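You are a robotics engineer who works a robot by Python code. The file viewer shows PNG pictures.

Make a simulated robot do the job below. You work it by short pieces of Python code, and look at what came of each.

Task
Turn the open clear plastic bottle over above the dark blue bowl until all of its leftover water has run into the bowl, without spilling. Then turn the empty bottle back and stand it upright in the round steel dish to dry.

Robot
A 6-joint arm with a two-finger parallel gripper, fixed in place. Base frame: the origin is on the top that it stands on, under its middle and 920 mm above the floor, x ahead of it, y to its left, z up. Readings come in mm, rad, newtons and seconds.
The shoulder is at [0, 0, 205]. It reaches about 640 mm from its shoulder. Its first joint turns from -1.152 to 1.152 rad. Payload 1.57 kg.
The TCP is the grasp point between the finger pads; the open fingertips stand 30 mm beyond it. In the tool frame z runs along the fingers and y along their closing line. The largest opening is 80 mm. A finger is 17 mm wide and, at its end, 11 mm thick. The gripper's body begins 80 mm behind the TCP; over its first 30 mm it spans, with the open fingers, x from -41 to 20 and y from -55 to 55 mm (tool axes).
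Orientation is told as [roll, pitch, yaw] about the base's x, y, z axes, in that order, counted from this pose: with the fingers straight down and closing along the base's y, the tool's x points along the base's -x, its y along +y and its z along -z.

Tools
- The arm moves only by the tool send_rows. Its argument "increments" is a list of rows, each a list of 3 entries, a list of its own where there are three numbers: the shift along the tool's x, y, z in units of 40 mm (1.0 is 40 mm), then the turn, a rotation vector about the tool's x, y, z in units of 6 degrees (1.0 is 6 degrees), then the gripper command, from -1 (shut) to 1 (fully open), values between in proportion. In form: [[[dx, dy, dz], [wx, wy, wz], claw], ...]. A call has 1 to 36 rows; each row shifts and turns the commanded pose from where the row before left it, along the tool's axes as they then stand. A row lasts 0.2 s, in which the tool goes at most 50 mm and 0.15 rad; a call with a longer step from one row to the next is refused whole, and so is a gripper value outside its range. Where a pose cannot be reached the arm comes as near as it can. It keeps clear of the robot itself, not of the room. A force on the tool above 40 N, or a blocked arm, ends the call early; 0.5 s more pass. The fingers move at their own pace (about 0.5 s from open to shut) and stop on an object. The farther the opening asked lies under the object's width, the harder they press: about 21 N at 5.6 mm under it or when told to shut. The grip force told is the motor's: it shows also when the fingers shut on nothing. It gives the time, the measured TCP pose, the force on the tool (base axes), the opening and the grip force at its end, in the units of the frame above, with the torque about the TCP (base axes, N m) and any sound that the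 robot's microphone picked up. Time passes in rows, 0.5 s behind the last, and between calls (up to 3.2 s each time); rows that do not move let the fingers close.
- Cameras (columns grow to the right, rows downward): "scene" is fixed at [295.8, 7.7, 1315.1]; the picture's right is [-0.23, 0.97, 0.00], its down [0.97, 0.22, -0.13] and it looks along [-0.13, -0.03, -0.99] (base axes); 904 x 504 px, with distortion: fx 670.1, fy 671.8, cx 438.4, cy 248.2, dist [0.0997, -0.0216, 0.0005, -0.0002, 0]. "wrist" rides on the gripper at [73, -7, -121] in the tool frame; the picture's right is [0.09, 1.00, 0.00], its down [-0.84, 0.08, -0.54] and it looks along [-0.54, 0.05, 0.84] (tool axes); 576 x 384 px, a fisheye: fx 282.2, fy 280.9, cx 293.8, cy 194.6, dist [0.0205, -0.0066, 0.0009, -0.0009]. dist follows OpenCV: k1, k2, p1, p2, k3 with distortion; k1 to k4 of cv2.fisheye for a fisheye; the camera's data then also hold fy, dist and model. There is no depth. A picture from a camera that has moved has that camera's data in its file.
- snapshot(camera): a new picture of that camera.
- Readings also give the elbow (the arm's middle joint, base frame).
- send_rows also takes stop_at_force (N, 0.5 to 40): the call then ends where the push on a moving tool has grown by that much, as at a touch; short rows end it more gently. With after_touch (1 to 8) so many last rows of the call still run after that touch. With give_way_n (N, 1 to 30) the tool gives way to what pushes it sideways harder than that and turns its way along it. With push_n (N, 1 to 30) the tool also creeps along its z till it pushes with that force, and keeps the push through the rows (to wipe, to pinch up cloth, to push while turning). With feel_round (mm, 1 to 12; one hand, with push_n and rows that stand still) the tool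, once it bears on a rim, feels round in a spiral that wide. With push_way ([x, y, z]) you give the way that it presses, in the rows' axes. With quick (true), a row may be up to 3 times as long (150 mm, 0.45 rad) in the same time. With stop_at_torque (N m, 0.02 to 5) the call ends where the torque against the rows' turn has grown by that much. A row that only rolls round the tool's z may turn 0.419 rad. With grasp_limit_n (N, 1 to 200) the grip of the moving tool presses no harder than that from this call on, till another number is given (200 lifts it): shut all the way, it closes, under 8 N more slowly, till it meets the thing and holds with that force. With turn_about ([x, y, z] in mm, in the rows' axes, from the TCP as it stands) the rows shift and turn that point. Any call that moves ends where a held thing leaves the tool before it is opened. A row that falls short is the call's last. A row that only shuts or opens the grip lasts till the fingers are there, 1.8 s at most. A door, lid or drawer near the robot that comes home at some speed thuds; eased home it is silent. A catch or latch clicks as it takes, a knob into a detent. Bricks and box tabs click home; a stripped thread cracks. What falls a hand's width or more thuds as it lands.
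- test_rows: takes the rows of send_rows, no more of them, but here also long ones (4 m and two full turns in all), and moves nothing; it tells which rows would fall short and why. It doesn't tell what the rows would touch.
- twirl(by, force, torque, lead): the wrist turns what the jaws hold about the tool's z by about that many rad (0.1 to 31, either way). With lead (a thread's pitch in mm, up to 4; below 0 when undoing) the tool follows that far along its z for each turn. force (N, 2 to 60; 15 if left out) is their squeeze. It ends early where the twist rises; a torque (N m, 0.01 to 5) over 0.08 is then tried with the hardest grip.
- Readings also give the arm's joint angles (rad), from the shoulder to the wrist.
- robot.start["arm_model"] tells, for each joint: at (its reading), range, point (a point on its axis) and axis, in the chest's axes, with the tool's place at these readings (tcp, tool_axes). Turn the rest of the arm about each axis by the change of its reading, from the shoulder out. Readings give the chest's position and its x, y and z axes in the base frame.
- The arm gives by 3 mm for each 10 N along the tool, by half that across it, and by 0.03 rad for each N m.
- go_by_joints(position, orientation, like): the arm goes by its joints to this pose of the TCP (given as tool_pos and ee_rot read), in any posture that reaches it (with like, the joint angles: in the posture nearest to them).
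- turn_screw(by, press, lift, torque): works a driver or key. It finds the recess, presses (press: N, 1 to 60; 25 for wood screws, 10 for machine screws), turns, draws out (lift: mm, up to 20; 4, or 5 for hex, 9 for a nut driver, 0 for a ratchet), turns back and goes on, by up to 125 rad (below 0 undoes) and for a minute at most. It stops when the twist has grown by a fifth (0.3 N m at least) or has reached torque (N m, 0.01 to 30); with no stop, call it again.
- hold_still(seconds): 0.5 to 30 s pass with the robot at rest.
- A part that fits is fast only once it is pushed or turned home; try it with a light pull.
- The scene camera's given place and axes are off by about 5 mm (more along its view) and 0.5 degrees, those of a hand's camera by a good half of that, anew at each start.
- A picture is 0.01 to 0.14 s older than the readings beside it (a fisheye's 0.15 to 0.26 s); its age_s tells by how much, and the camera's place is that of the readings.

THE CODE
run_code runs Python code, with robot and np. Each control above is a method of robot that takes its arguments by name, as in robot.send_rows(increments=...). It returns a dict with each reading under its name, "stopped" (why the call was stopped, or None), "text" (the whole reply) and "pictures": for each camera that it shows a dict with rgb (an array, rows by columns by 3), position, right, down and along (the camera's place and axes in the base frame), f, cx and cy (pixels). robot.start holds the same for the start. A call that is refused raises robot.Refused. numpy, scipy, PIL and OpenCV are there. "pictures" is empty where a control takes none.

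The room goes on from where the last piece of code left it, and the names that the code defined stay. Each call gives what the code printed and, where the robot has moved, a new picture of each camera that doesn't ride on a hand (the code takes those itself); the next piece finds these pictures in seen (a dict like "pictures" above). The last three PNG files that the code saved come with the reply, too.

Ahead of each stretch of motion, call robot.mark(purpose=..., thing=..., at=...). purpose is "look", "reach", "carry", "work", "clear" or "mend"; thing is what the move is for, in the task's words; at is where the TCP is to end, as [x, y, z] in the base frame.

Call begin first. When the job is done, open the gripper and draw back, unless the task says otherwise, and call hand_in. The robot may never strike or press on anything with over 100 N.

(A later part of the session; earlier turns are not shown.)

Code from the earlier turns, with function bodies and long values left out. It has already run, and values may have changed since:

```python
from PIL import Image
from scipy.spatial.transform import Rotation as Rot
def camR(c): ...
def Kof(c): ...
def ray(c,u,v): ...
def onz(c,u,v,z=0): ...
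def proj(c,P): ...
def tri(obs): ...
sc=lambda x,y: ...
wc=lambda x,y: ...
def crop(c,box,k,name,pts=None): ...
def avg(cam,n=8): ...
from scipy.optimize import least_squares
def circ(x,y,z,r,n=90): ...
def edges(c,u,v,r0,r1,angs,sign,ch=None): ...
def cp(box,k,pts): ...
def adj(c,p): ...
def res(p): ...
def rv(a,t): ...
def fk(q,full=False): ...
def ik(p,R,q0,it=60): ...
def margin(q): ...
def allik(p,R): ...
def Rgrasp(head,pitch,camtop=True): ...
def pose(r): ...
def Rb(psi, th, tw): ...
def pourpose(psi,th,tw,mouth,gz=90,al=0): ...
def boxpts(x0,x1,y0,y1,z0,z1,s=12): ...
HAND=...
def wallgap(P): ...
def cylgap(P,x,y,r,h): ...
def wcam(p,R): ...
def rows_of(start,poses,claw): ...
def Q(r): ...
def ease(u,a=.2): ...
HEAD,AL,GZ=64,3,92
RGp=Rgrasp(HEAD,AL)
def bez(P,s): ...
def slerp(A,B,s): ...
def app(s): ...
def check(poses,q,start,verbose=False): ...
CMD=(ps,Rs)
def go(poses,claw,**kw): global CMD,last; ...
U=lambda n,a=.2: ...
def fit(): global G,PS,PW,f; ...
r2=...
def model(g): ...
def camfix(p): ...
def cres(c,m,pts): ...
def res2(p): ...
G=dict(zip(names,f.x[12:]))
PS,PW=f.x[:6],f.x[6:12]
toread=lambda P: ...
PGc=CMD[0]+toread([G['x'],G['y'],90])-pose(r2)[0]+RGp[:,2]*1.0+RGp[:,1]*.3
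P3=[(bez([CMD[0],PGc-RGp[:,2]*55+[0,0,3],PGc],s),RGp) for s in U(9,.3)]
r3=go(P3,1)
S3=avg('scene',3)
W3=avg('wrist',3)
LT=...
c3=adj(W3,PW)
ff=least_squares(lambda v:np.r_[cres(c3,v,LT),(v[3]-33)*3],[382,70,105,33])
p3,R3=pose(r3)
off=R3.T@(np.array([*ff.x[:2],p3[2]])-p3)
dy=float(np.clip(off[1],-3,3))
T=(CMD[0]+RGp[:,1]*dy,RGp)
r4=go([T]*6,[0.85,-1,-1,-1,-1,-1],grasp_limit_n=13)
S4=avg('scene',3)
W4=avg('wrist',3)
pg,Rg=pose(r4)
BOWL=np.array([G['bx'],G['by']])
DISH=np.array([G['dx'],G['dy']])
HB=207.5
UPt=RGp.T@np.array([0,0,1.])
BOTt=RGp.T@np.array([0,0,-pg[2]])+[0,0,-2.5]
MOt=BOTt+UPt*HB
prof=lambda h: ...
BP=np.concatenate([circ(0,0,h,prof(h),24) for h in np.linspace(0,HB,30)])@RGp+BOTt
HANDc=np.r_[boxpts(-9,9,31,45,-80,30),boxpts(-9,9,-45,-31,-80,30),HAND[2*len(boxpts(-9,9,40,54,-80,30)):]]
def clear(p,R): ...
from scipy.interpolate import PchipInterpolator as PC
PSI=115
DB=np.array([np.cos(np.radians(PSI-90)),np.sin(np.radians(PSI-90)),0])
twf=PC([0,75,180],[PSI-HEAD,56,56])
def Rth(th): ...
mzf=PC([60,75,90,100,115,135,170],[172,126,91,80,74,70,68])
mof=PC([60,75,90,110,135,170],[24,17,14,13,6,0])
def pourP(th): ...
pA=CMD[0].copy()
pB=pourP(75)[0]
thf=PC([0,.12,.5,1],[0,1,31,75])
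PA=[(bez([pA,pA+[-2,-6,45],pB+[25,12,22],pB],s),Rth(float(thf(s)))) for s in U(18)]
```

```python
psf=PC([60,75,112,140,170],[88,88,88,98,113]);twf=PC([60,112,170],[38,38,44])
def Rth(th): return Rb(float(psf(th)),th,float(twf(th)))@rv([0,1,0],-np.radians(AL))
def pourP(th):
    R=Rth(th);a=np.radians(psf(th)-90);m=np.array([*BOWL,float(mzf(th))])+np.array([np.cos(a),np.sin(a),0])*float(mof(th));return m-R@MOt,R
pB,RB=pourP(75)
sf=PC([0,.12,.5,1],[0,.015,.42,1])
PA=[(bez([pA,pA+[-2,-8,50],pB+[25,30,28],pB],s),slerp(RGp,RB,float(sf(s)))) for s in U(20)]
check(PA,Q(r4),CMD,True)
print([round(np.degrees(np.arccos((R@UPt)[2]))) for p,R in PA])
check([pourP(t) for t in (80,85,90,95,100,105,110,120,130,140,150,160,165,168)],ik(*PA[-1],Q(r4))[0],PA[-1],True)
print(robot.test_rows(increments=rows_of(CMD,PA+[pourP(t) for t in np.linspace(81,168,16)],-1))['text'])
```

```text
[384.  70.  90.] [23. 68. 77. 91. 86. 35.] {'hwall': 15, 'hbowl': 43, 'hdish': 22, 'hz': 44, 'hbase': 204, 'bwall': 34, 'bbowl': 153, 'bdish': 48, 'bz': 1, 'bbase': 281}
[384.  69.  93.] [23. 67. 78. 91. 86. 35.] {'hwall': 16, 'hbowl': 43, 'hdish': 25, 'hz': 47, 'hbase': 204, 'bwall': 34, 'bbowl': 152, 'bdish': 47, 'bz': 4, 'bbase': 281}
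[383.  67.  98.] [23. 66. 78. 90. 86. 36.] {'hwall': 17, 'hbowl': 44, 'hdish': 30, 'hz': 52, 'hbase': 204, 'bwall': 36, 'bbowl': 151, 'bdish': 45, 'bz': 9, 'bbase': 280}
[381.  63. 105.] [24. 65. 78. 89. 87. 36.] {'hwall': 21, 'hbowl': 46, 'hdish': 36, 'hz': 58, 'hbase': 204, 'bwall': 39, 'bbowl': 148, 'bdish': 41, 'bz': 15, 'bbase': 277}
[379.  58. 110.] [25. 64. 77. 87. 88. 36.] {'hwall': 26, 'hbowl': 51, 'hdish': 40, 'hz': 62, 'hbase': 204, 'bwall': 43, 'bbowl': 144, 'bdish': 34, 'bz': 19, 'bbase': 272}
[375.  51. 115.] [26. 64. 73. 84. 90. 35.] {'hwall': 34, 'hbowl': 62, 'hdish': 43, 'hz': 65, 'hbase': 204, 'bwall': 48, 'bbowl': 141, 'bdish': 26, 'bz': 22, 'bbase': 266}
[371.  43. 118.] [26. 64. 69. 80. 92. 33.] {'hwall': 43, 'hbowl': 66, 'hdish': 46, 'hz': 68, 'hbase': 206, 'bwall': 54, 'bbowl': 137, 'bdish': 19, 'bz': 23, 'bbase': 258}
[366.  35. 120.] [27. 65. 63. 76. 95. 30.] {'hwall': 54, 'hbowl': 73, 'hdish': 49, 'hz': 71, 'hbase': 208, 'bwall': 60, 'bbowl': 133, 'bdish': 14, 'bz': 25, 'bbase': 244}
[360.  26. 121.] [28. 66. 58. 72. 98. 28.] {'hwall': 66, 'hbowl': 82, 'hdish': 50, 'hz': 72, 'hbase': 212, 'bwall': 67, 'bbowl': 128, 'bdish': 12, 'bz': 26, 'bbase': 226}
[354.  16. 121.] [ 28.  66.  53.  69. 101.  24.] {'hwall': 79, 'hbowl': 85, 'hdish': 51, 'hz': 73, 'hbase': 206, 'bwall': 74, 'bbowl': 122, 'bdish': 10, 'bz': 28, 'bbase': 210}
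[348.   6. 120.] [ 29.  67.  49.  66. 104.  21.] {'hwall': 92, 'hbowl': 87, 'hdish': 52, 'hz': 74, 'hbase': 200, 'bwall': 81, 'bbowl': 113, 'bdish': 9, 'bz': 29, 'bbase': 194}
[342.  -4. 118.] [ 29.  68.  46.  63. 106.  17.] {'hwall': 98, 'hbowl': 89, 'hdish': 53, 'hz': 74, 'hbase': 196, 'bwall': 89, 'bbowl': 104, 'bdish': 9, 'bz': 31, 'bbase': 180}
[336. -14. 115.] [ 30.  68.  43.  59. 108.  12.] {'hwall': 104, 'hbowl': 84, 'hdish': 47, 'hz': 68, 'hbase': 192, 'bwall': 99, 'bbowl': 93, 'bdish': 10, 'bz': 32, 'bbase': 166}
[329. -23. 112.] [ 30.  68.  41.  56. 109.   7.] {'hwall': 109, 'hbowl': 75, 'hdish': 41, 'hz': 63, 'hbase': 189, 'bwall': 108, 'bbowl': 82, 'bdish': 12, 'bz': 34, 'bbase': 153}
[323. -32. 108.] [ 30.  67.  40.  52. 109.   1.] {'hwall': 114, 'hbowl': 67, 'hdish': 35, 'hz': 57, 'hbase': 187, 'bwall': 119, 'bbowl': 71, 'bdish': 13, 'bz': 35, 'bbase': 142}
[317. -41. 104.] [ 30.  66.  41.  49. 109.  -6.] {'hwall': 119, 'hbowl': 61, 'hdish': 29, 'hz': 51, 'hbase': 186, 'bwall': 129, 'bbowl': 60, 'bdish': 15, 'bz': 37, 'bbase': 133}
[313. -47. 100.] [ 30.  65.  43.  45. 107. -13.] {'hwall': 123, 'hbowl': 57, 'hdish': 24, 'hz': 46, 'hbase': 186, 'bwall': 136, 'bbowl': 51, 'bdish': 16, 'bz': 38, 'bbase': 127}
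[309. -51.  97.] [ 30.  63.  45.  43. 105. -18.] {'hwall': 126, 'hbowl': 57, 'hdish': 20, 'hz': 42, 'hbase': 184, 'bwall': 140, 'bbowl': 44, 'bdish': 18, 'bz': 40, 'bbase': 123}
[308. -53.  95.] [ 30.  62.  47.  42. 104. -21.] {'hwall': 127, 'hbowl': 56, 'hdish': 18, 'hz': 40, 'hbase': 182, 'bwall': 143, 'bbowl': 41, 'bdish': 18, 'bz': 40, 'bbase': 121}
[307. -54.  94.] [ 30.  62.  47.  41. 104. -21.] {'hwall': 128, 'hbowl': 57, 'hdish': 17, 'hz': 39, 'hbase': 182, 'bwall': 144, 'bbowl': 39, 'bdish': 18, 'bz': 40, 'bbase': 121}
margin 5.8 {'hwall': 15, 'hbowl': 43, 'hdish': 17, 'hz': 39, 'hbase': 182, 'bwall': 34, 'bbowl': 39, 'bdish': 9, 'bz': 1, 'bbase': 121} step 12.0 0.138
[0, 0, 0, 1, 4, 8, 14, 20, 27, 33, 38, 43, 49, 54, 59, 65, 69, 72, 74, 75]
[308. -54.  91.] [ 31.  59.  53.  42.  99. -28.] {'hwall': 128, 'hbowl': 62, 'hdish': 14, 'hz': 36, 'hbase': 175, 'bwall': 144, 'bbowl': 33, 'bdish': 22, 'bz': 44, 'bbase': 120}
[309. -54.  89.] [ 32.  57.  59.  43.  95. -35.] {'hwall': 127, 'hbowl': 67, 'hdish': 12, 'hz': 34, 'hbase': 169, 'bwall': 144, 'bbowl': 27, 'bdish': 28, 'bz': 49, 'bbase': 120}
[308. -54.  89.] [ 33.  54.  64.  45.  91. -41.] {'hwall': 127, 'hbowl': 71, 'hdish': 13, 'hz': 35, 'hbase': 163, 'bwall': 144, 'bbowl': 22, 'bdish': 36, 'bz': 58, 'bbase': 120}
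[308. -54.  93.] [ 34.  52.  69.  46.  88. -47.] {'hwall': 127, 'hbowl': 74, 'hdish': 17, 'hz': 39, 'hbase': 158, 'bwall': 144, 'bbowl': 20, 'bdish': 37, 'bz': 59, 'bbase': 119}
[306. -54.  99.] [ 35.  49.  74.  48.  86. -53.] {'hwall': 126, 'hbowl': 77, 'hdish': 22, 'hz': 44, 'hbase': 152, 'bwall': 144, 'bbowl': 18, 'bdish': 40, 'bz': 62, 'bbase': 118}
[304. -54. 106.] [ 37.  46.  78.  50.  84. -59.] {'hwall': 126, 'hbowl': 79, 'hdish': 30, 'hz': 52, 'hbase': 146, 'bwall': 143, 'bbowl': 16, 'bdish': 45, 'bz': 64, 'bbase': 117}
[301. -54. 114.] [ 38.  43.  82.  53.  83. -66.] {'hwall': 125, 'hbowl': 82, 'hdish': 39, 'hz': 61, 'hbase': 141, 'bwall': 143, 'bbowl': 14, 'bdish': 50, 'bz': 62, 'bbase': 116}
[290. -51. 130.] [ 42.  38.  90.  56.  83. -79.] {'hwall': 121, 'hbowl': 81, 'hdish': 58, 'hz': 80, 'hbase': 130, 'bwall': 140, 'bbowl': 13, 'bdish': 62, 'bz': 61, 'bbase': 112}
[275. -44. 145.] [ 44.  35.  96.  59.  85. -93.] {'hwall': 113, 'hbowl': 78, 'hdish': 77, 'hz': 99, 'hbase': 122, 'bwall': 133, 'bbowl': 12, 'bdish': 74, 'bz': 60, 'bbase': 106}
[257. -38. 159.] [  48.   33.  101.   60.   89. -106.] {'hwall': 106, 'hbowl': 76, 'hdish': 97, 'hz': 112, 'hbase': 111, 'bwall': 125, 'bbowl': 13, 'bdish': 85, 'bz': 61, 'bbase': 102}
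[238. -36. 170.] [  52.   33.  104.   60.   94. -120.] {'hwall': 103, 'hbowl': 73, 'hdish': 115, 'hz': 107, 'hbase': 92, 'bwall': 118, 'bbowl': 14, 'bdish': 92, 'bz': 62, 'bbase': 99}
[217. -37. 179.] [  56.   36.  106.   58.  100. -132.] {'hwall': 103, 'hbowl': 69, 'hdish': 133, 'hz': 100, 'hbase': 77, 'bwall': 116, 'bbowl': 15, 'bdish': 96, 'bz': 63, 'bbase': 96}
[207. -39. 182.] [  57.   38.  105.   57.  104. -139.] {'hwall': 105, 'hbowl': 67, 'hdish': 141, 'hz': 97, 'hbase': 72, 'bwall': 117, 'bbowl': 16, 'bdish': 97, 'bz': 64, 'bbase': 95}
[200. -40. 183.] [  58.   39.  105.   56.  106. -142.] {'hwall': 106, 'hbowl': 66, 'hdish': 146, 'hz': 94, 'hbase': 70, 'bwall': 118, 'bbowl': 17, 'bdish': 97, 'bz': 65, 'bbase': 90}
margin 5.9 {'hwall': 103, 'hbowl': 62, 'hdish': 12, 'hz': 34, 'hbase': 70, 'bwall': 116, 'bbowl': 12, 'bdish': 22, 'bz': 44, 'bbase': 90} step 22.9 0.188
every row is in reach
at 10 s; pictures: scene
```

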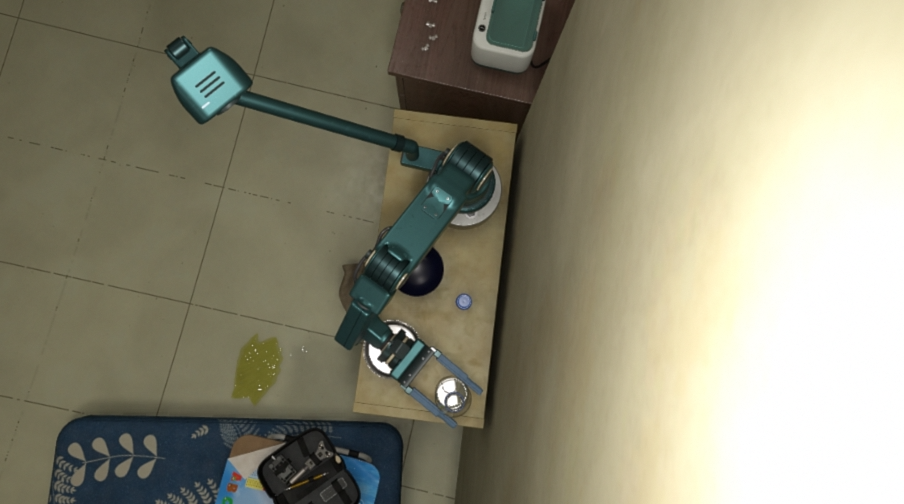

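```python
twf=PC([60,112,170],[40,40,44])
mzf=PC([60,75,90,100,115,135,170],[174,129,95,81,74,71,69])
pB,RB=pourP(75)
PA=[(bez([pA,pA+[-2,-8,68],pB+[18,28,44],pB],s),slerp(RGp,RB,float(sf(s)))) for s in U(23,.25)]
check(PA,Q(r4),CMD)
t=robot.test_rows(increments=rows_of(CMD,PA,-1))['text'];print(t)
def bcircs(p,R,hs=(3,57,106,127,195,207.5)):
    return [(circ(0,0,h,prof(h),60)@RGp+BOTt)@R.T+p for h in hs]
def look(r,box=(350,210,490,420)):
    S=avg('scene',3);W=avg('wrist',3);p,R=pose(r)
    print('tilt',np.degrees(np.arccos((R@UPt)[2])),'mouth',p+R@MOt)
    crop(W,(0,0,576,384),2,'a.png');crop(S,box,5,'b.png');crop(adj(S,PS),box,5,'c.png',bcircs(p,R)+[circ(*model(G)['bowl'])])
    return S,W
if t.startswith('every'):
    robot.mark(purpose='carry',thing='open clear plastic bottle',at=pB.round().tolist())
    r5=go(PA,-1)
    S5,W5=look(r5)
```

```text
margin 5.3 {'hwall': 15, 'hbowl': 43, 'hdish': 21, 'hz': 43, 'hbase': 181, 'bwall': 34, 'bbowl': 42, 'bdish': 22, 'bz': 1, 'bbase': 121} step 11.3 0.13
every row is in reach
clock: 14.7
tool_pos: [307.9, -53.2, 98.1]
ee_rot: [0.863, 0.227, -0.075]
force: [0.3, -0.8, -1.2]
moment: [0.01, 0.03, 0.01]
opening: 61.2
grasp_force: 11.2
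joint angles: [0.511, 1.054, 0.0, 0.834, 0.7, 1.806, -0.365]
elbow: [182.9, -102.8, 294.7]
joints allow a turn about the tool's z of: [3.316, -2.618]
chest position: [-0.4, 0.4, 205.0]
chest axes: [[1.0, 0.0, 0.0], [0.0, 1.0, 0.0], [0.0, 0.0, 1.0]]
err [0.885 0.984 1.225] [ 0.014 -0.055  0.057]
tilt 75.05445198996215 mouth [194.179 -51.265 130.116]
at 15 s; pictures: scene, a.png, b.png, c.png
```

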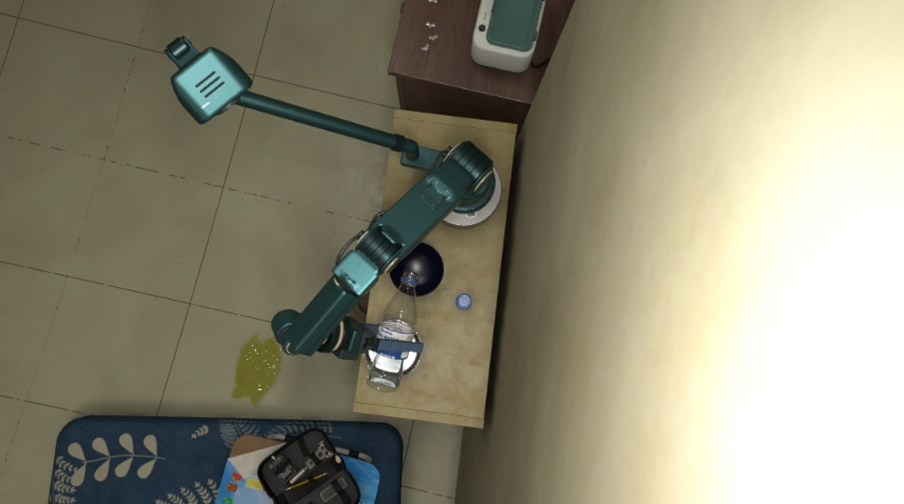

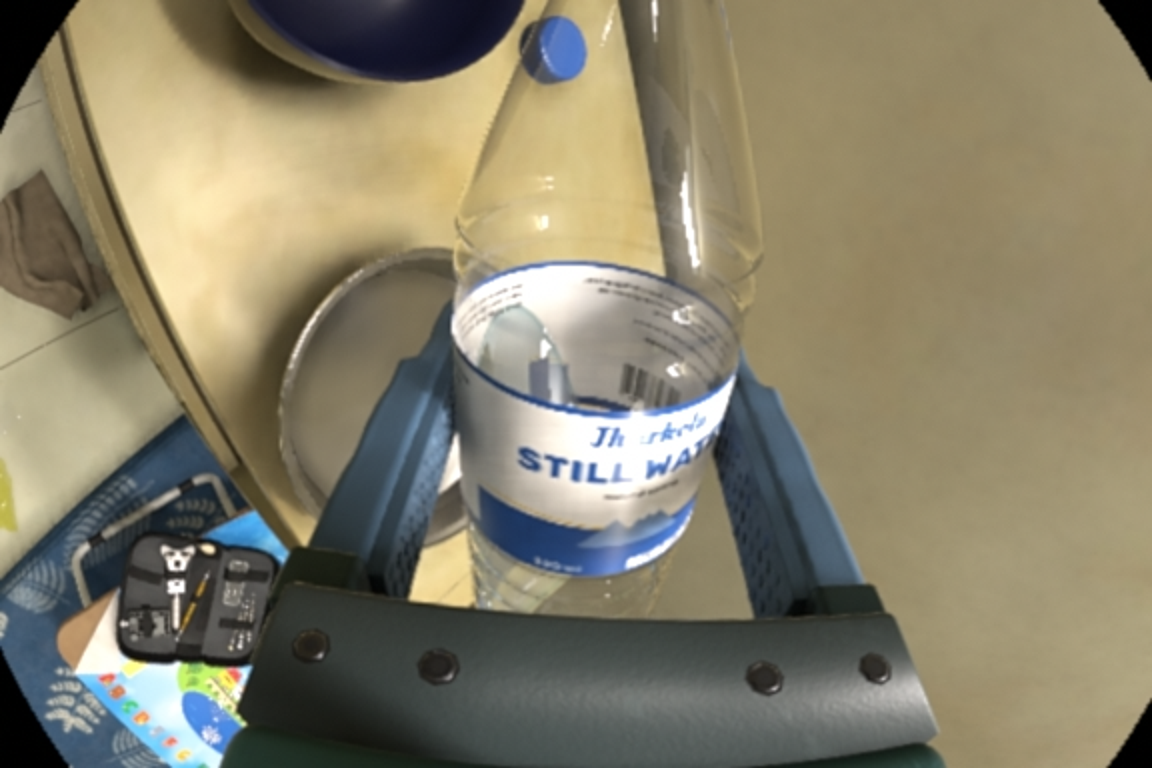

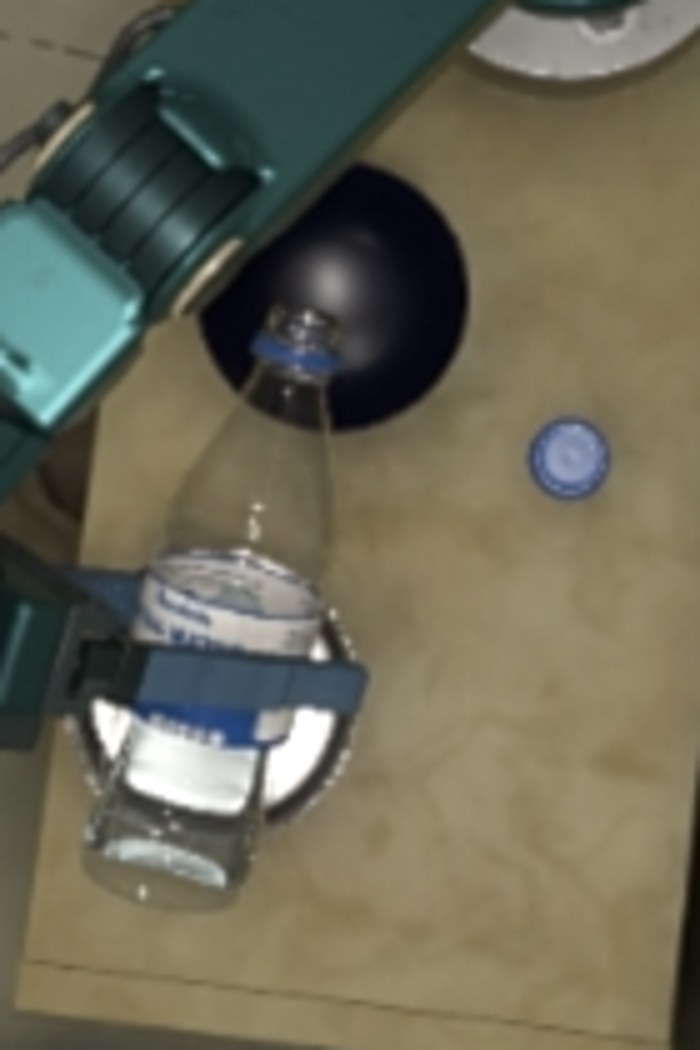

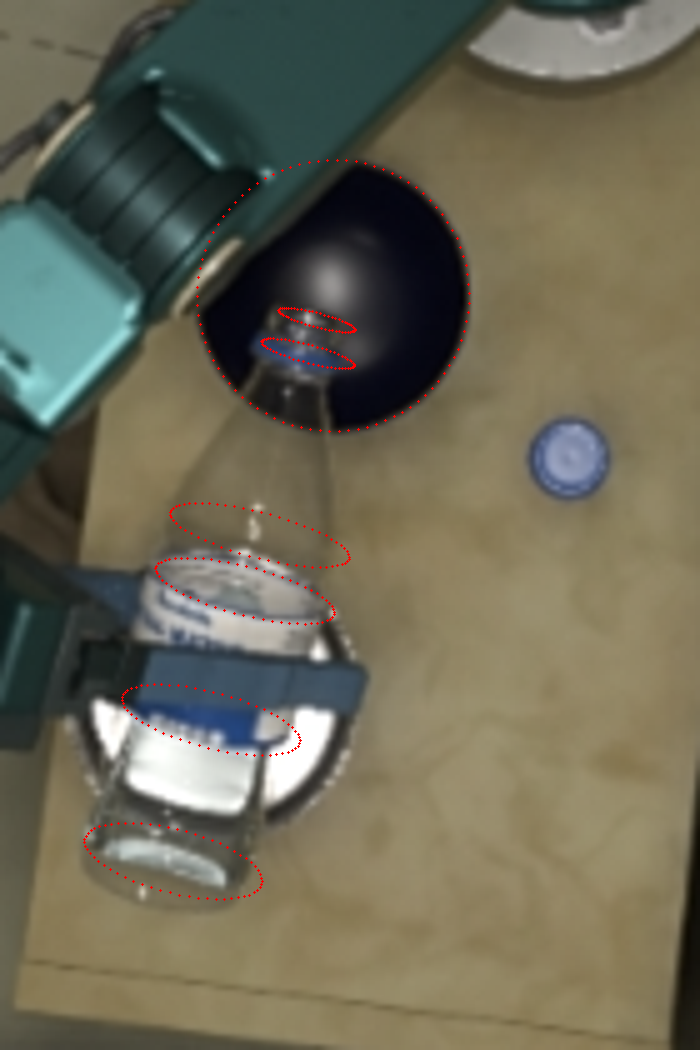

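```python
def pourQ(th):
    p,R=pourP(th);k=np.clip((th-75)/12,0,1);return p+np.array([-.5,3.5,0])*k*k*(3-2*k),R
ths=PC([0,1,7,30,36],[75,76.2,90,111,120])(np.arange(1,37))
PB=[pourQ(t) for t in ths]
check(PB,Q(r5),CMD)
robot.mark(purpose='work',thing='leftover water into the dark blue bowl',at=PB[-1][0].round().tolist())
r6=go(PB,-1)
S6,W6=look(r6)
```

```text
margin 13.0 {'hwall': 117, 'hbowl': 58, 'hdish': 17, 'hz': 39, 'hbase': 125, 'bwall': 136, 'bbowl': 13, 'bdish': 23, 'bz': 45, 'bbase': 110} step 3.5 0.047
clock: 22.6
tool_pos: [289.5, -47.4, 129.8]
ee_rot: [0.897, -0.56, -0.057]
force: [0.2, -0.4, -0.5]
moment: [0.03, 0.01, 0.0]
opening: 60.7
grasp_force: 11.5
joint angles: [0.712, 0.63, 0.0, 1.621, 0.984, 1.403, -1.379]
elbow: [115.4, -99.6, 374.7]
joints allow a turn about the tool's z of: [4.363, -1.571]
chest position: [-0.4, 0.4, 205.0]
chest axes: [[1.0, 0.0, 0.0], [0.0, 1.0, 0.0], [0.0, 0.0, 1.0]]
err [-0.216  0.109 -0.83 ] [ 0.083 -0.186  0.192]
tilt 120.18480866939713 mouth [186.566 -48.317  71.792]
at 23 s; pictures: scene, a.png, b.png, c.png
```

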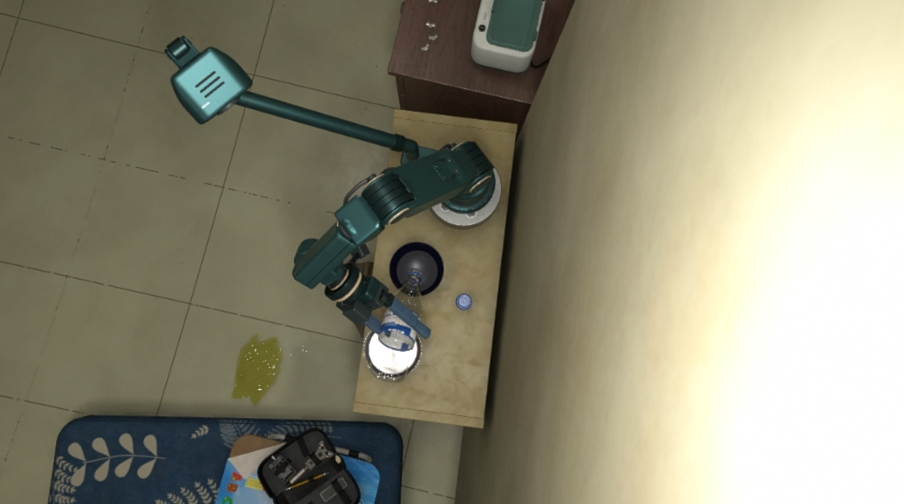

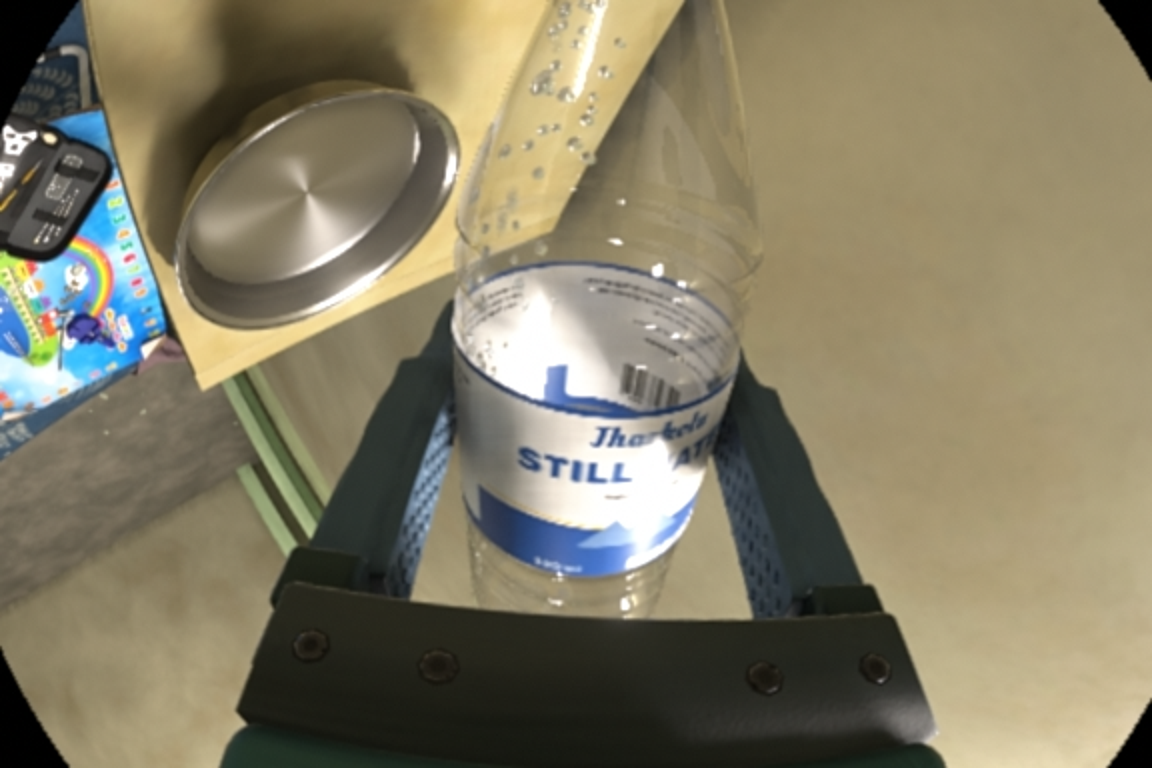

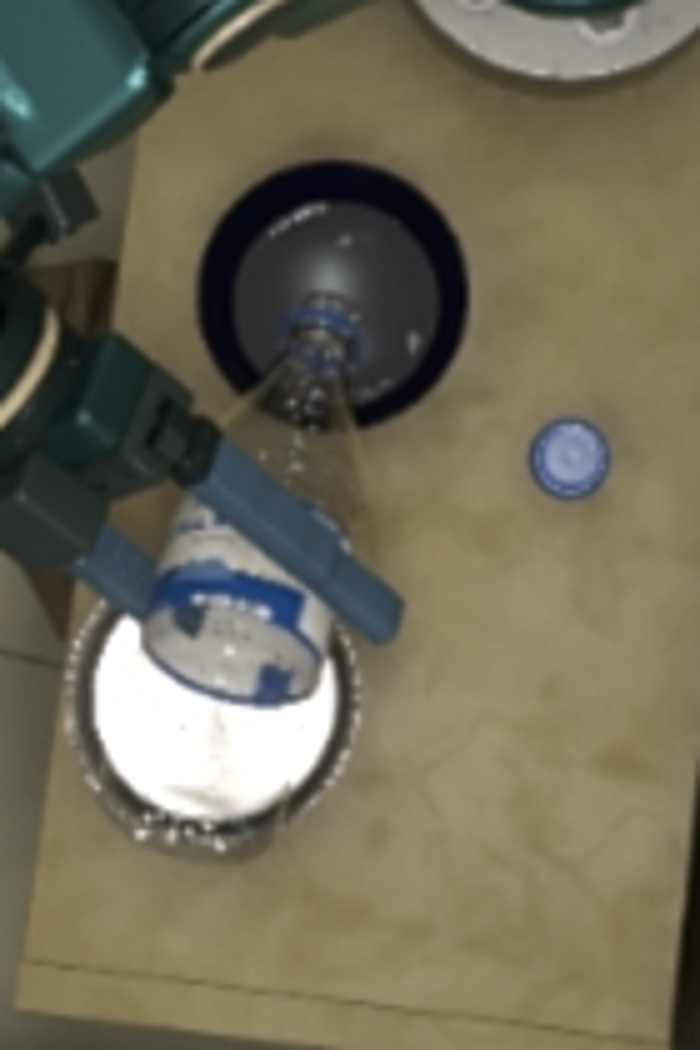

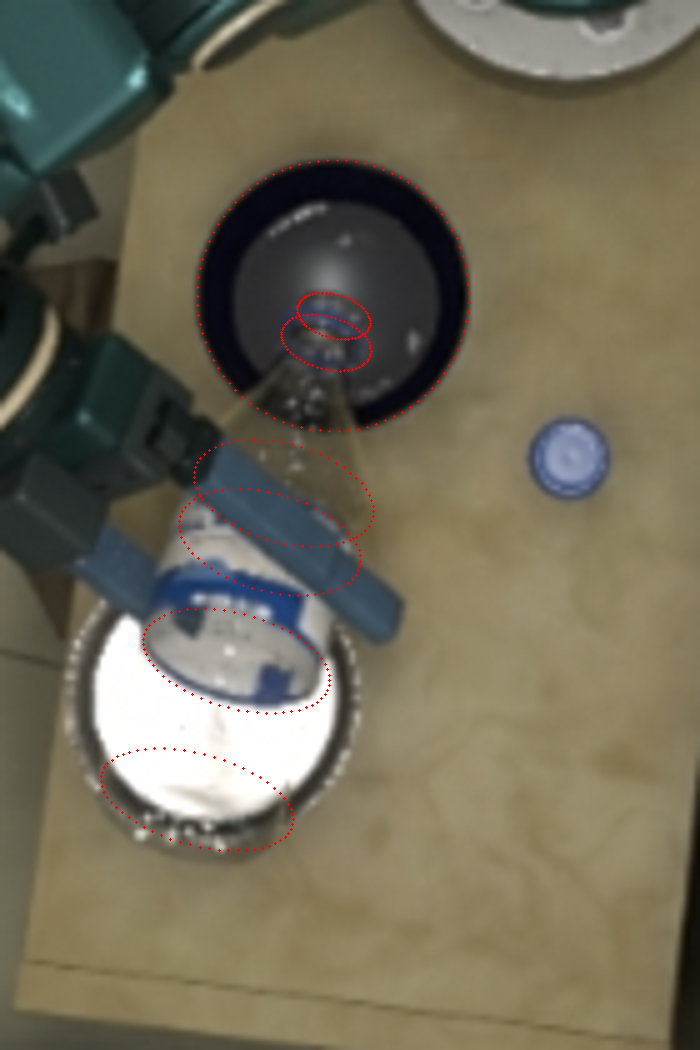

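```python
PCc=[pourQ(120+49*s) for s in U(12)]
check(PCc,Q(r6),CMD)
t=robot.test_rows(increments=rows_of(CMD,PCc,-1))['text'];print(t)
if t.startswith('every'):
    robot.mark(purpose='work',thing='leftover water into the dark blue bowl',at=PCc[-1][0].round().tolist())
    r7=go(PCc,-1)
    r7=robot.hold_still(seconds=3);print(r7['text'])
    S7,W7=look(r7)
```

```text
margin 5.9 {'hwall': 99, 'hbowl': 64, 'hdish': 60, 'hz': 82, 'hbase': 67, 'bwall': 112, 'bbowl': 13, 'bdish': 64, 'bz': 61, 'bbase': 88} step 11.9 0.097
every row is in reach
clock: 26.4
tool_pos: [197.1, -37.3, 185.5]
ee_rot: [1.029, -1.41, 0.168]
force: [-0.7, 0.3, 0.3]
moment: [0.02, -0.02, -0.01]
opening: 60.7
grasp_force: 12.2
joint angles: [1.012, 0.677, 0.0, 1.847, 0.979, 1.854, -2.501]
elbow: [84.1, -134.4, 365.0]
joints allow a turn about the tool's z of: [5.411, -0.349]
chest position: [-0.4, 0.4, 205.0]
chest axes: [[1.0, 0.0, 0.0], [0.0, 1.0, 0.0], [0.0, 0.0, 1.0]]
err [-0.559 -0.219  0.867] [-0.104  0.022  0.265]
clock: 29.4
tool_pos: [197.2, -37.2, 185.5]
ee_rot: [1.029, -1.411, 0.169]
force: [0.5, 0.1, -0.2]
mean force: [-0.16, -0.19, -0.39]
moment: [-0.03, -0.01, -0.03]
opening: 60.7
grasp_force: 11.3
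joint angles: [1.011, 0.677, 0.0, 1.847, 0.979, 1.854, -2.501]
elbow: [84.1, -134.4, 365.0]
chest position: [-0.4, 0.4, 205.0]
chest axes: [[1.0, 0.0, 0.0], [0.0, 1.0, 0.0], [0.0, 0.0, 1.0]]
tilt 168.99555913311778 mouth [175.613 -48.424  69.875]
at 29 s; pictures: scene, a.png, b.png, c.png
```

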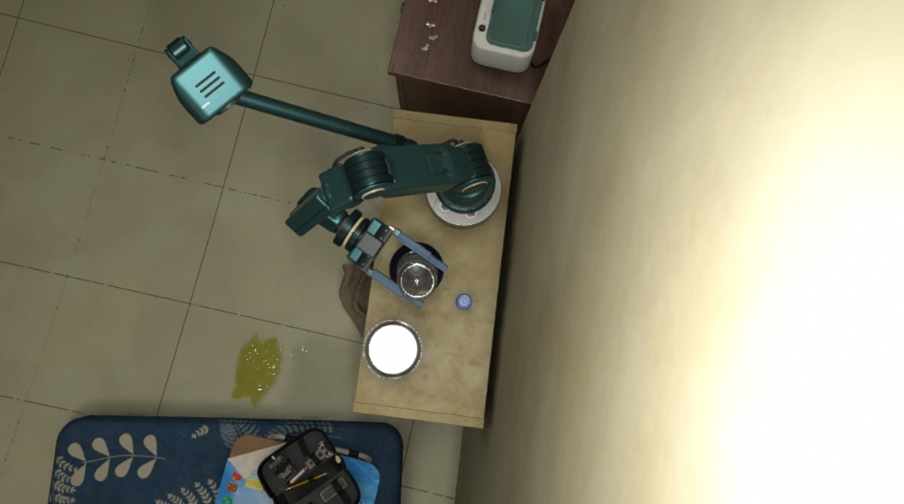

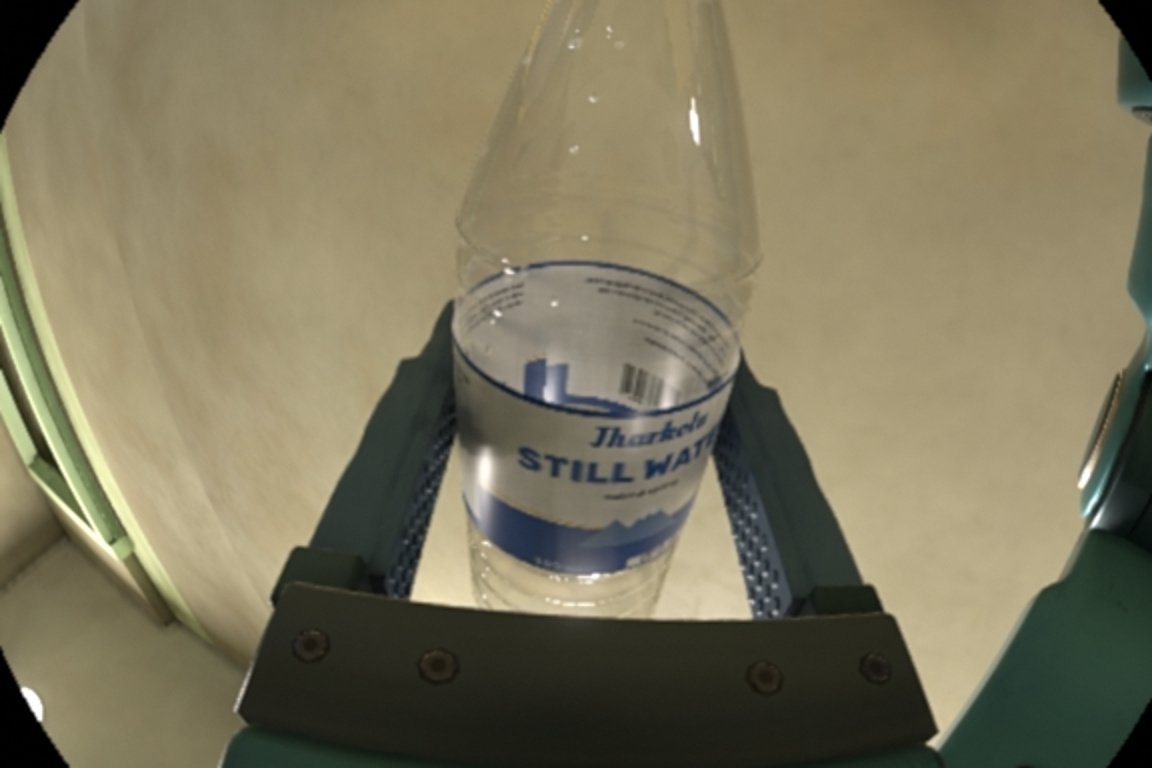

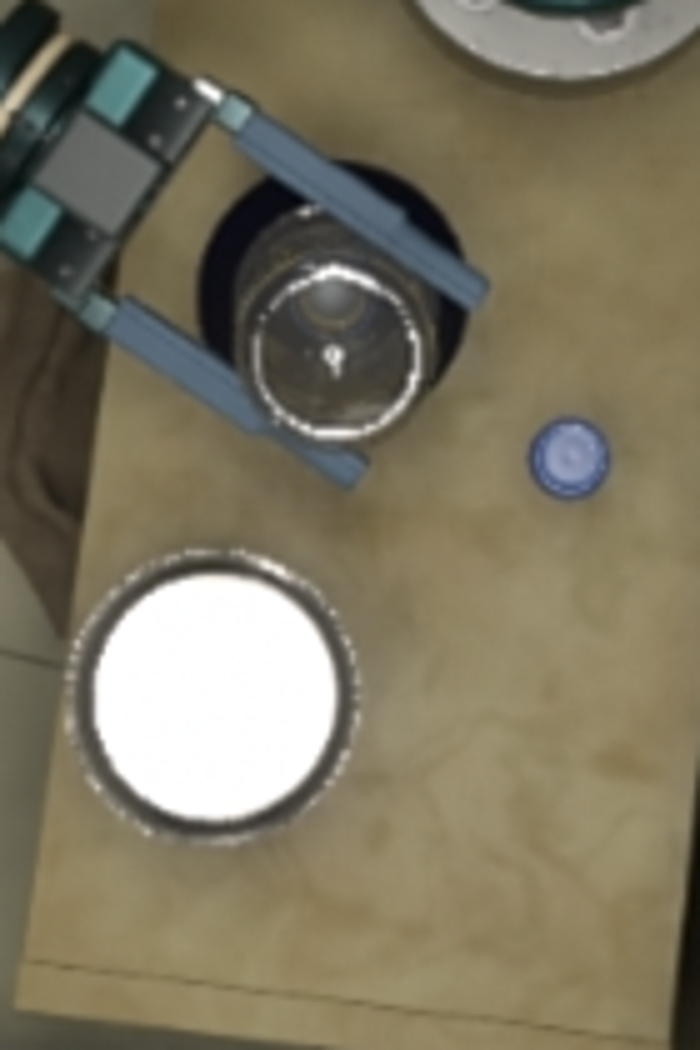

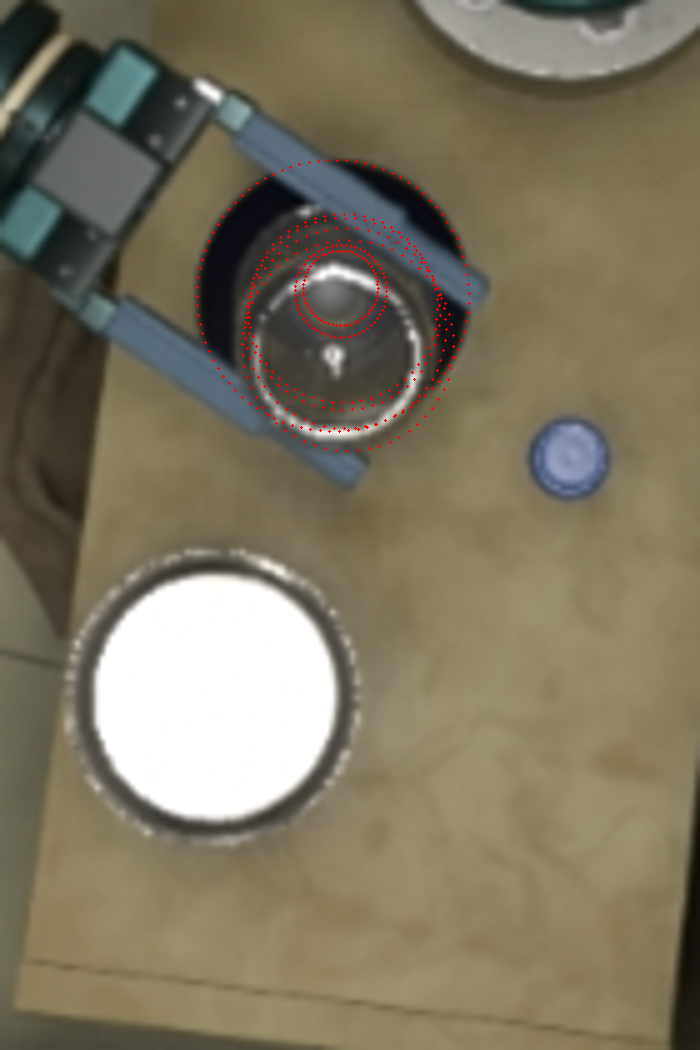

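```python
r7=robot.hold_still(seconds=4);print(r7['mean force'])
W8=avg('wrist',3)
Image.fromarray(np.hstack([w['rgb'][0:310,210:400] for w in (W4,W6,W7,W8)])).resize((1520,620),Image.BICUBIC).save('a.png')
HD=48
RE=Rgrasp(HD,AL);pE0=np.array([*DISH,2.])+[-1,2.5,0]-RE@BOTt
print(pE0)
ps2=PC([0,90,169],[HD+8,82,float(psf(169))]);tw2=PC([0,90,169],[-8,24,float(twf(169))])
p0=CMD[0]
def back(u):
    th=float(PC([0,.45,.84,.9,1],[169,84,3,0,0])(u))
    R=Rb(float(ps2(th)),th,float(tw2(th)))@rv([0,1,0],-np.radians(AL))
    p=PC([0,.2,.42,.65,.84,1],[p0,[262,-44,173],[299,-58,153],[322,-60,139],pE0+[0,0,33],pE0+[0,0,9]])(u)
    return p,R
PD=[back(s) for s in U(33,.14)]
check(PD,Q(r7),CMD,True)
for p,R in PD[:18]:print(round(np.degrees(np.arccos((R@UPt)[2]))),(p+R@MOt-[*BOWL,0]).round(),end='; ')
print(robot.test_rows(increments=rows_of(CMD,PD,-1))['text'])
```

```text
[0.1, -0.09, -0.13]
[334.95  -56.846  91.369]
[199. -37. 184.] [  58.   39.  106.   56.  106. -143.] {'hwall': 103, 'hbowl': 65, 'hdish': 148, 'hz': 95, 'hbase': 68, 'bwall': 115, 'bbowl': 18, 'bdish': 99, 'bz': 66, 'bbase': 89}
[204. -37. 184.] [  57.   38.  105.   57.  105. -140.] {'hwall': 104, 'hbowl': 67, 'hdish': 145, 'hz': 97, 'hbase': 71, 'bwall': 115, 'bbowl': 18, 'bdish': 98, 'bz': 66, 'bbase': 92}
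[211. -38. 183.] [  56.   37.  105.   57.  103. -135.] {'hwall': 104, 'hbowl': 71, 'hdish': 140, 'hz': 101, 'hbase': 76, 'bwall': 116, 'bbowl': 19, 'bdish': 98, 'bz': 67, 'bbase': 96}
[221. -39. 182.] [  54.   35.  103.   58.  101. -128.] {'hwall': 106, 'hbowl': 75, 'hdish': 134, 'hz': 106, 'hbase': 83, 'bwall': 117, 'bbowl': 20, 'bdish': 98, 'bz': 68, 'bbase': 98}
[232. -40. 180.] [  52.   34.  101.   58.   99. -120.] {'hwall': 107, 'hbowl': 81, 'hdish': 126, 'hz': 113, 'hbase': 93, 'bwall': 120, 'bbowl': 22, 'bdish': 98, 'bz': 70, 'bbase': 99}
[244. -41. 178.] [  50.   34.   98.   58.   97. -110.] {'hwall': 109, 'hbowl': 88, 'hdish': 119, 'hz': 120, 'hbase': 104, 'bwall': 123, 'bbowl': 25, 'bdish': 100, 'bz': 73, 'bbase': 99}
[254. -42. 175.] [  47.   34.   95.   58.   95. -101.] {'hwall': 112, 'hbowl': 94, 'hdish': 112, 'hz': 128, 'hbase': 116, 'bwall': 127, 'bbowl': 30, 'bdish': 102, 'bz': 78, 'bbase': 99}
[262. -44. 173.] [ 45.  34.  91.  57.  95. -91.] {'hwall': 114, 'hbowl': 100, 'hdish': 106, 'hz': 128, 'hbase': 127, 'bwall': 132, 'bbowl': 36, 'bdish': 102, 'bz': 84, 'bbase': 98}
[270. -46. 170.] [ 44.  36.  88.  56.  95. -82.] {'hwall': 116, 'hbowl': 99, 'hdish': 100, 'hz': 122, 'hbase': 129, 'bwall': 136, 'bbowl': 43, 'bdish': 102, 'bz': 91, 'bbase': 98}
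[276. -49. 167.] [ 43.  38.  83.  55.  96. -73.] {'hwall': 120, 'hbowl': 95, 'hdish': 94, 'hz': 116, 'hbase': 132, 'bwall': 138, 'bbowl': 51, 'bdish': 101, 'bz': 99, 'bbase': 98}
[283. -51. 163.] [ 42.  41.  79.  54.  97. -64.] {'hwall': 124, 'hbowl': 91, 'hdish': 88, 'hz': 110, 'hbase': 136, 'bwall': 140, 'bbowl': 59, 'bdish': 100, 'bz': 107, 'bbase': 99}
[288. -54. 160.] [ 41.  44.  74.  54.  99. -56.] {'hwall': 128, 'hbowl': 88, 'hdish': 84, 'hz': 106, 'hbase': 141, 'bwall': 141, 'bbowl': 68, 'bdish': 99, 'bz': 116, 'bbase': 102}
[293. -56. 157.] [ 40.  47.  70.  54. 101. -47.] {'hwall': 131, 'hbowl': 85, 'hdish': 80, 'hz': 102, 'hbase': 146, 'bwall': 143, 'bbowl': 76, 'bdish': 99, 'bz': 120, 'bbase': 105}
[298. -58. 154.] [ 40.  50.  66.  55. 103. -39.] {'hwall': 135, 'hbowl': 82, 'hdish': 78, 'hz': 100, 'hbase': 151, 'bwall': 143, 'bbowl': 79, 'bdish': 99, 'bz': 121, 'bbase': 110}
[302. -58. 151.] [ 40.  53.  62.  56. 104. -31.] {'hwall': 138, 'hbowl': 81, 'hdish': 76, 'hz': 98, 'hbase': 157, 'bwall': 139, 'bbowl': 82, 'bdish': 89, 'bz': 111, 'bbase': 114}
[306. -59. 149.] [ 40.  56.  59.  58. 106. -22.] {'hwall': 142, 'hbowl': 80, 'hdish': 73, 'hz': 95, 'hbase': 161, 'bwall': 137, 'bbowl': 85, 'bdish': 76, 'bz': 98, 'bbase': 119}
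[310. -59. 147.] [ 41.  58.  58.  60. 107. -14.] {'hwall': 147, 'hbowl': 81, 'hdish': 73, 'hz': 95, 'hbase': 163, 'bwall': 134, 'bbowl': 90, 'bdish': 63, 'bz': 85, 'bbase': 126}
[314. -60. 145.] [ 42.  60.  57.  63. 108.  -6.] {'hwall': 152, 'hbowl': 82, 'hdish': 73, 'hz': 94, 'hbase': 165, 'bwall': 133, 'bbowl': 94, 'bdish': 51, 'bz': 73, 'bbase': 135}
[317. -60. 143.] [ 43.  61.  59.  66. 107.   2.] {'hwall': 151, 'hbowl': 84, 'hdish': 75, 'hz': 87, 'hbase': 168, 'bwall': 134, 'bbowl': 96, 'bdish': 40, 'bz': 62, 'bbase': 147}
[320. -60. 141.] [ 44.  62.  62.  69. 106.   8.] {'hwall': 146, 'hbowl': 82, 'hdish': 72, 'hz': 82, 'hbase': 172, 'bwall': 137, 'bbowl': 96, 'bdish': 31, 'bz': 53, 'bbase': 162}
[323. -60. 138.] [ 45.  62.  67.  71. 104.  14.] {'hwall': 142, 'hbowl': 71, 'hdish': 70, 'hz': 79, 'hbase': 176, 'bwall': 141, 'bbowl': 94, 'bdish': 24, 'bz': 46, 'bbase': 177}
[326. -60. 136.] [ 46.  61.  72.  74. 101.  19.] {'hwall': 138, 'hbowl': 59, 'hdish': 69, 'hz': 77, 'hbase': 180, 'bwall': 147, 'bbowl': 91, 'bdish': 19, 'bz': 41, 'bbase': 194}
[329. -59. 134.] [46. 60. 78. 77. 98. 22.] {'hwall': 135, 'hbowl': 50, 'hdish': 70, 'hz': 75, 'hbase': 174, 'bwall': 149, 'bbowl': 86, 'bdish': 16, 'bz': 38, 'bbase': 210}
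[332. -58. 131.] [47. 59. 82. 79. 96. 26.] {'hwall': 133, 'hbowl': 44, 'hdish': 71, 'hz': 75, 'hbase': 170, 'bwall': 150, 'bbowl': 82, 'bdish': 15, 'bz': 37, 'bbase': 221}
[334. -57. 128.] [47. 58. 86. 81. 93. 28.] {'hwall': 132, 'hbowl': 41, 'hdish': 70, 'hz': 76, 'hbase': 167, 'bwall': 152, 'bbowl': 79, 'bdish': 13, 'bz': 35, 'bbase': 226}
[335. -57. 125.] [47. 58. 89. 83. 92. 29.] {'hwall': 131, 'hbowl': 40, 'hdish': 69, 'hz': 75, 'hbase': 165, 'bwall': 152, 'bbowl': 75, 'bdish': 12, 'bz': 34, 'bbase': 229}
[335. -57. 121.] [47. 58. 91. 83. 91. 30.] {'hwall': 131, 'hbowl': 37, 'hdish': 66, 'hz': 74, 'hbase': 164, 'bwall': 153, 'bbowl': 72, 'bdish': 9, 'bz': 31, 'bbase': 230}
[335. -57. 116.] [47. 59. 91. 84. 90. 30.] {'hwall': 131, 'hbowl': 33, 'hdish': 61, 'hz': 70, 'hbase': 162, 'bwall': 154, 'bbowl': 71, 'bdish': 5, 'bz': 27, 'bbase': 231}
[335. -57. 111.] [47. 60. 91. 84. 90. 29.] {'hwall': 131, 'hbowl': 28, 'hdish': 56, 'hz': 65, 'hbase': 162, 'bwall': 154, 'bbowl': 71, 'bdish': 0, 'bz': 22, 'bbase': 231}
[335. -57. 106.] [47. 61. 90. 84. 90. 29.] {'hwall': 131, 'hbowl': 24, 'hdish': 52, 'hz': 60, 'hbase': 162, 'bwall': 154, 'bbowl': 71, 'bdish': 0, 'bz': 17, 'bbase': 231}
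[335. -57. 103.] [47. 62. 90. 84. 90. 28.] {'hwall': 131, 'hbowl': 21, 'hdish': 49, 'hz': 57, 'hbase': 162, 'bwall': 154, 'bbowl': 71, 'bdish': 0, 'bz': 14, 'bbase': 231}
[335. -57. 101.] [47. 62. 89. 84. 90. 28.] {'hwall': 131, 'hbowl': 19, 'hdish': 47, 'hz': 55, 'hbase': 162, 'bwall': 154, 'bbowl': 71, 'bdish': 0, 'bz': 12, 'bbase': 231}
[335. -57. 100.] [47. 62. 89. 84. 90. 28.] {'hwall': 131, 'hbowl': 19, 'hdish': 47, 'hz': 54, 'hbase': 162, 'bwall': 154, 'bbowl': 71, 'bdish': 0, 'bz': 11, 'bbase': 231}
margin 6.1 {'hwall': 103, 'hbowl': 19, 'hdish': 47, 'hz': 54, 'hbase': 68, 'bwall': 115, 'bbowl': 18, 'bdish': 0, 'bz': 11, 'bbase': 89} step 11.9 0.181
168 [-0.  3. 69.]; 166 [ 0.  2. 70.]; 163 [ 1. -0. 71.]; 158 [ 1. -3. 73.]; 152 [ 1. -5. 76.]; 145 [ 1. -6. 81.]; 139 [-0. -6. 88.]; 132 [-2. -6. 95.]; 126 [ -3.  -5. 103.]; 119 [ -4.  -3. 111.]; 112 [ -4.  -2. 120.]; 105 [ -2.   1. 130.]; 98 [  0.   3. 140.]; 92 [  4.   7. 152.]; 85 [ 10.  11. 163.]; 77 [ 17.  15. 176.]; 69 [ 27.  18. 190.]; 60 [ 39.  20. 204.]; every row is in reach
at 33 s; pictures: scene, a.png
```

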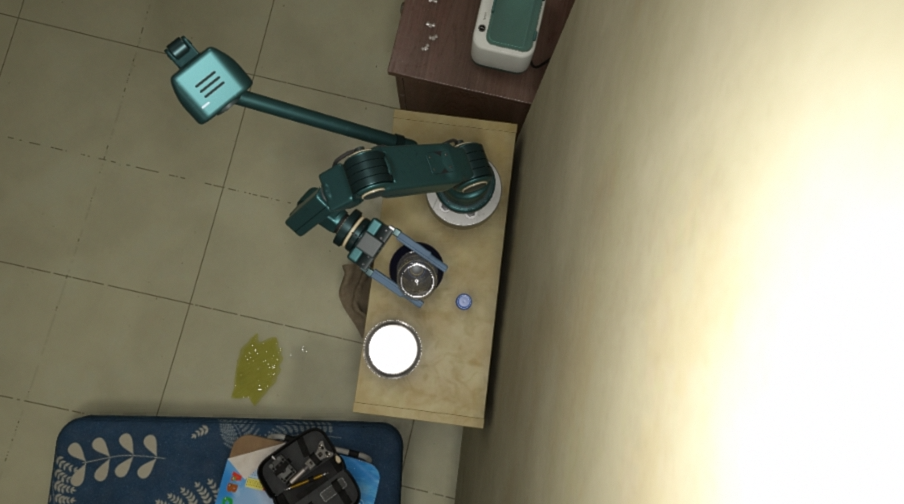

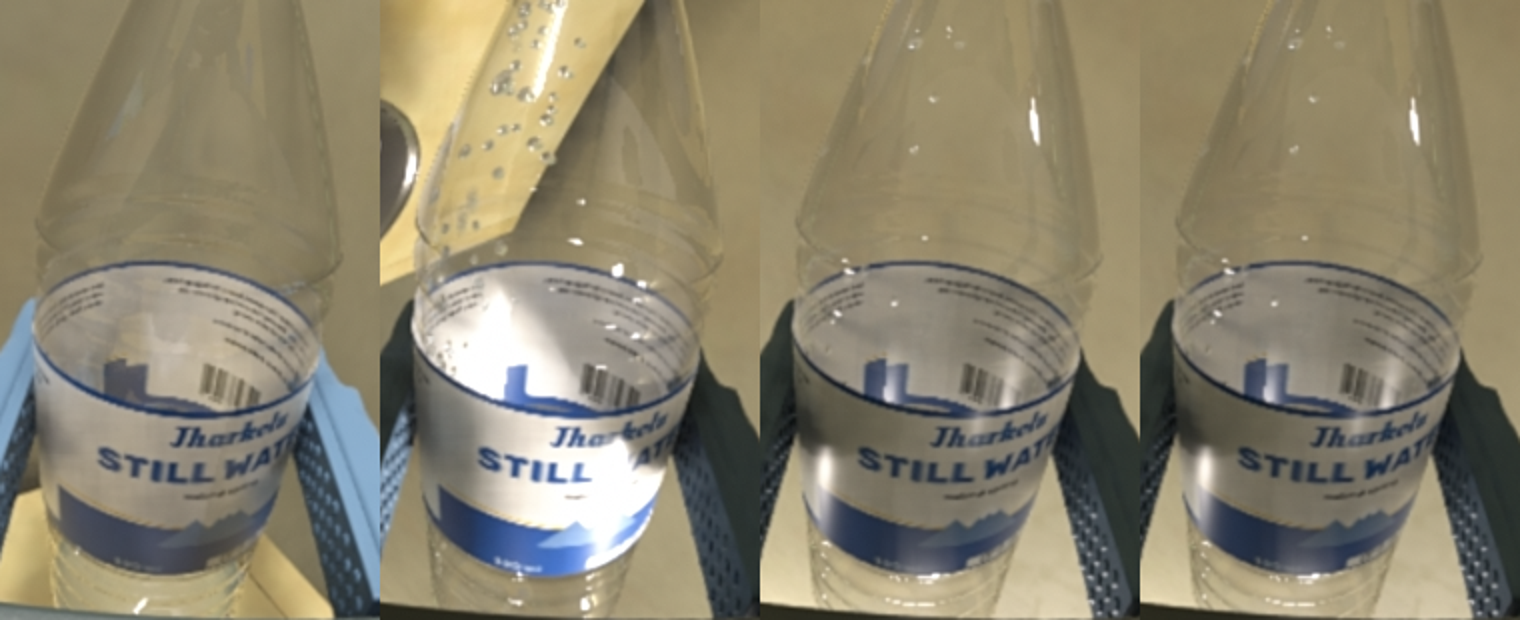

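```python
HD=54
RE=Rgrasp(HD,AL);pE0=np.array([*DISH,2.])+[-1.5,2.5,0]-RE@BOTt
ps2=PC([0,90,169],[HD+8,82,float(psf(169))]);tw2=PC([0,90,169],[-8,24,float(twf(169))])
def resample(fn,n,a=.14,mm=60):
    us=np.linspace(0,1,400);P=[fn(u) for u in us]
    d=np.r_[0,np.cumsum([np.hypot(np.linalg.norm(b[0]-a_[0])/mm/2,Rot.from_matrix(a_[1].T@b[1]).magnitude()) for a_,b in zip(P,P[1:])])]
    return [fn(np.interp(s*d[-1],d,us)) for s in U(n,a)]
PD=resample(back,32)
check(PD,Q(r7),CMD)
t=robot.test_rows(increments=rows_of(CMD,PD,-1))['text'];print(t)
if t.startswith('every'):
    robot.mark(purpose='carry',thing='empty bottle to the round steel dish',at=pE0.round().tolist())
    r9=go(PD,-1)
    S9,W9=look(r9)
```

```text
margin 5.8 {'hwall': 103, 'hbowl': 24, 'hdish': 47, 'hz': 54, 'hbase': 68, 'bwall': 115, 'bbowl': 18, 'bdish': 0, 'bz': 11, 'bbase': 89} step 10.7 0.133
every row is in reach
clock: 40.0
tool_pos: [335.3, -56.1, 102.8]
ee_rot: [0.073, 1.518, -2.126]
force: [1.2, 0.0, 4.9]
moment: [-0.04, -0.09, -0.01]
opening: 60.7
grasp_force: 11.9
joint angles: [0.806, 1.121, 0.0, 1.415, 1.393, 1.63, 0.593]
elbow: [146.8, -154.1, 284.2]
joints allow a turn about the tool's z of: [2.269, -3.491]
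chest position: [-0.4, 0.4, 205.0]
chest axes: [[1.0, 0.0, 0.0], [0.0, 1.0, 0.0], [0.0, 0.0, 1.0]]
err [1.053 0.582 2.431] [-0.143 -0.168  0.012]
tilt 0.2211790611895783 mouth [333.486 -57.825 220.931]
at 40 s; pictures: scene, a.png, b.png, c.png
```

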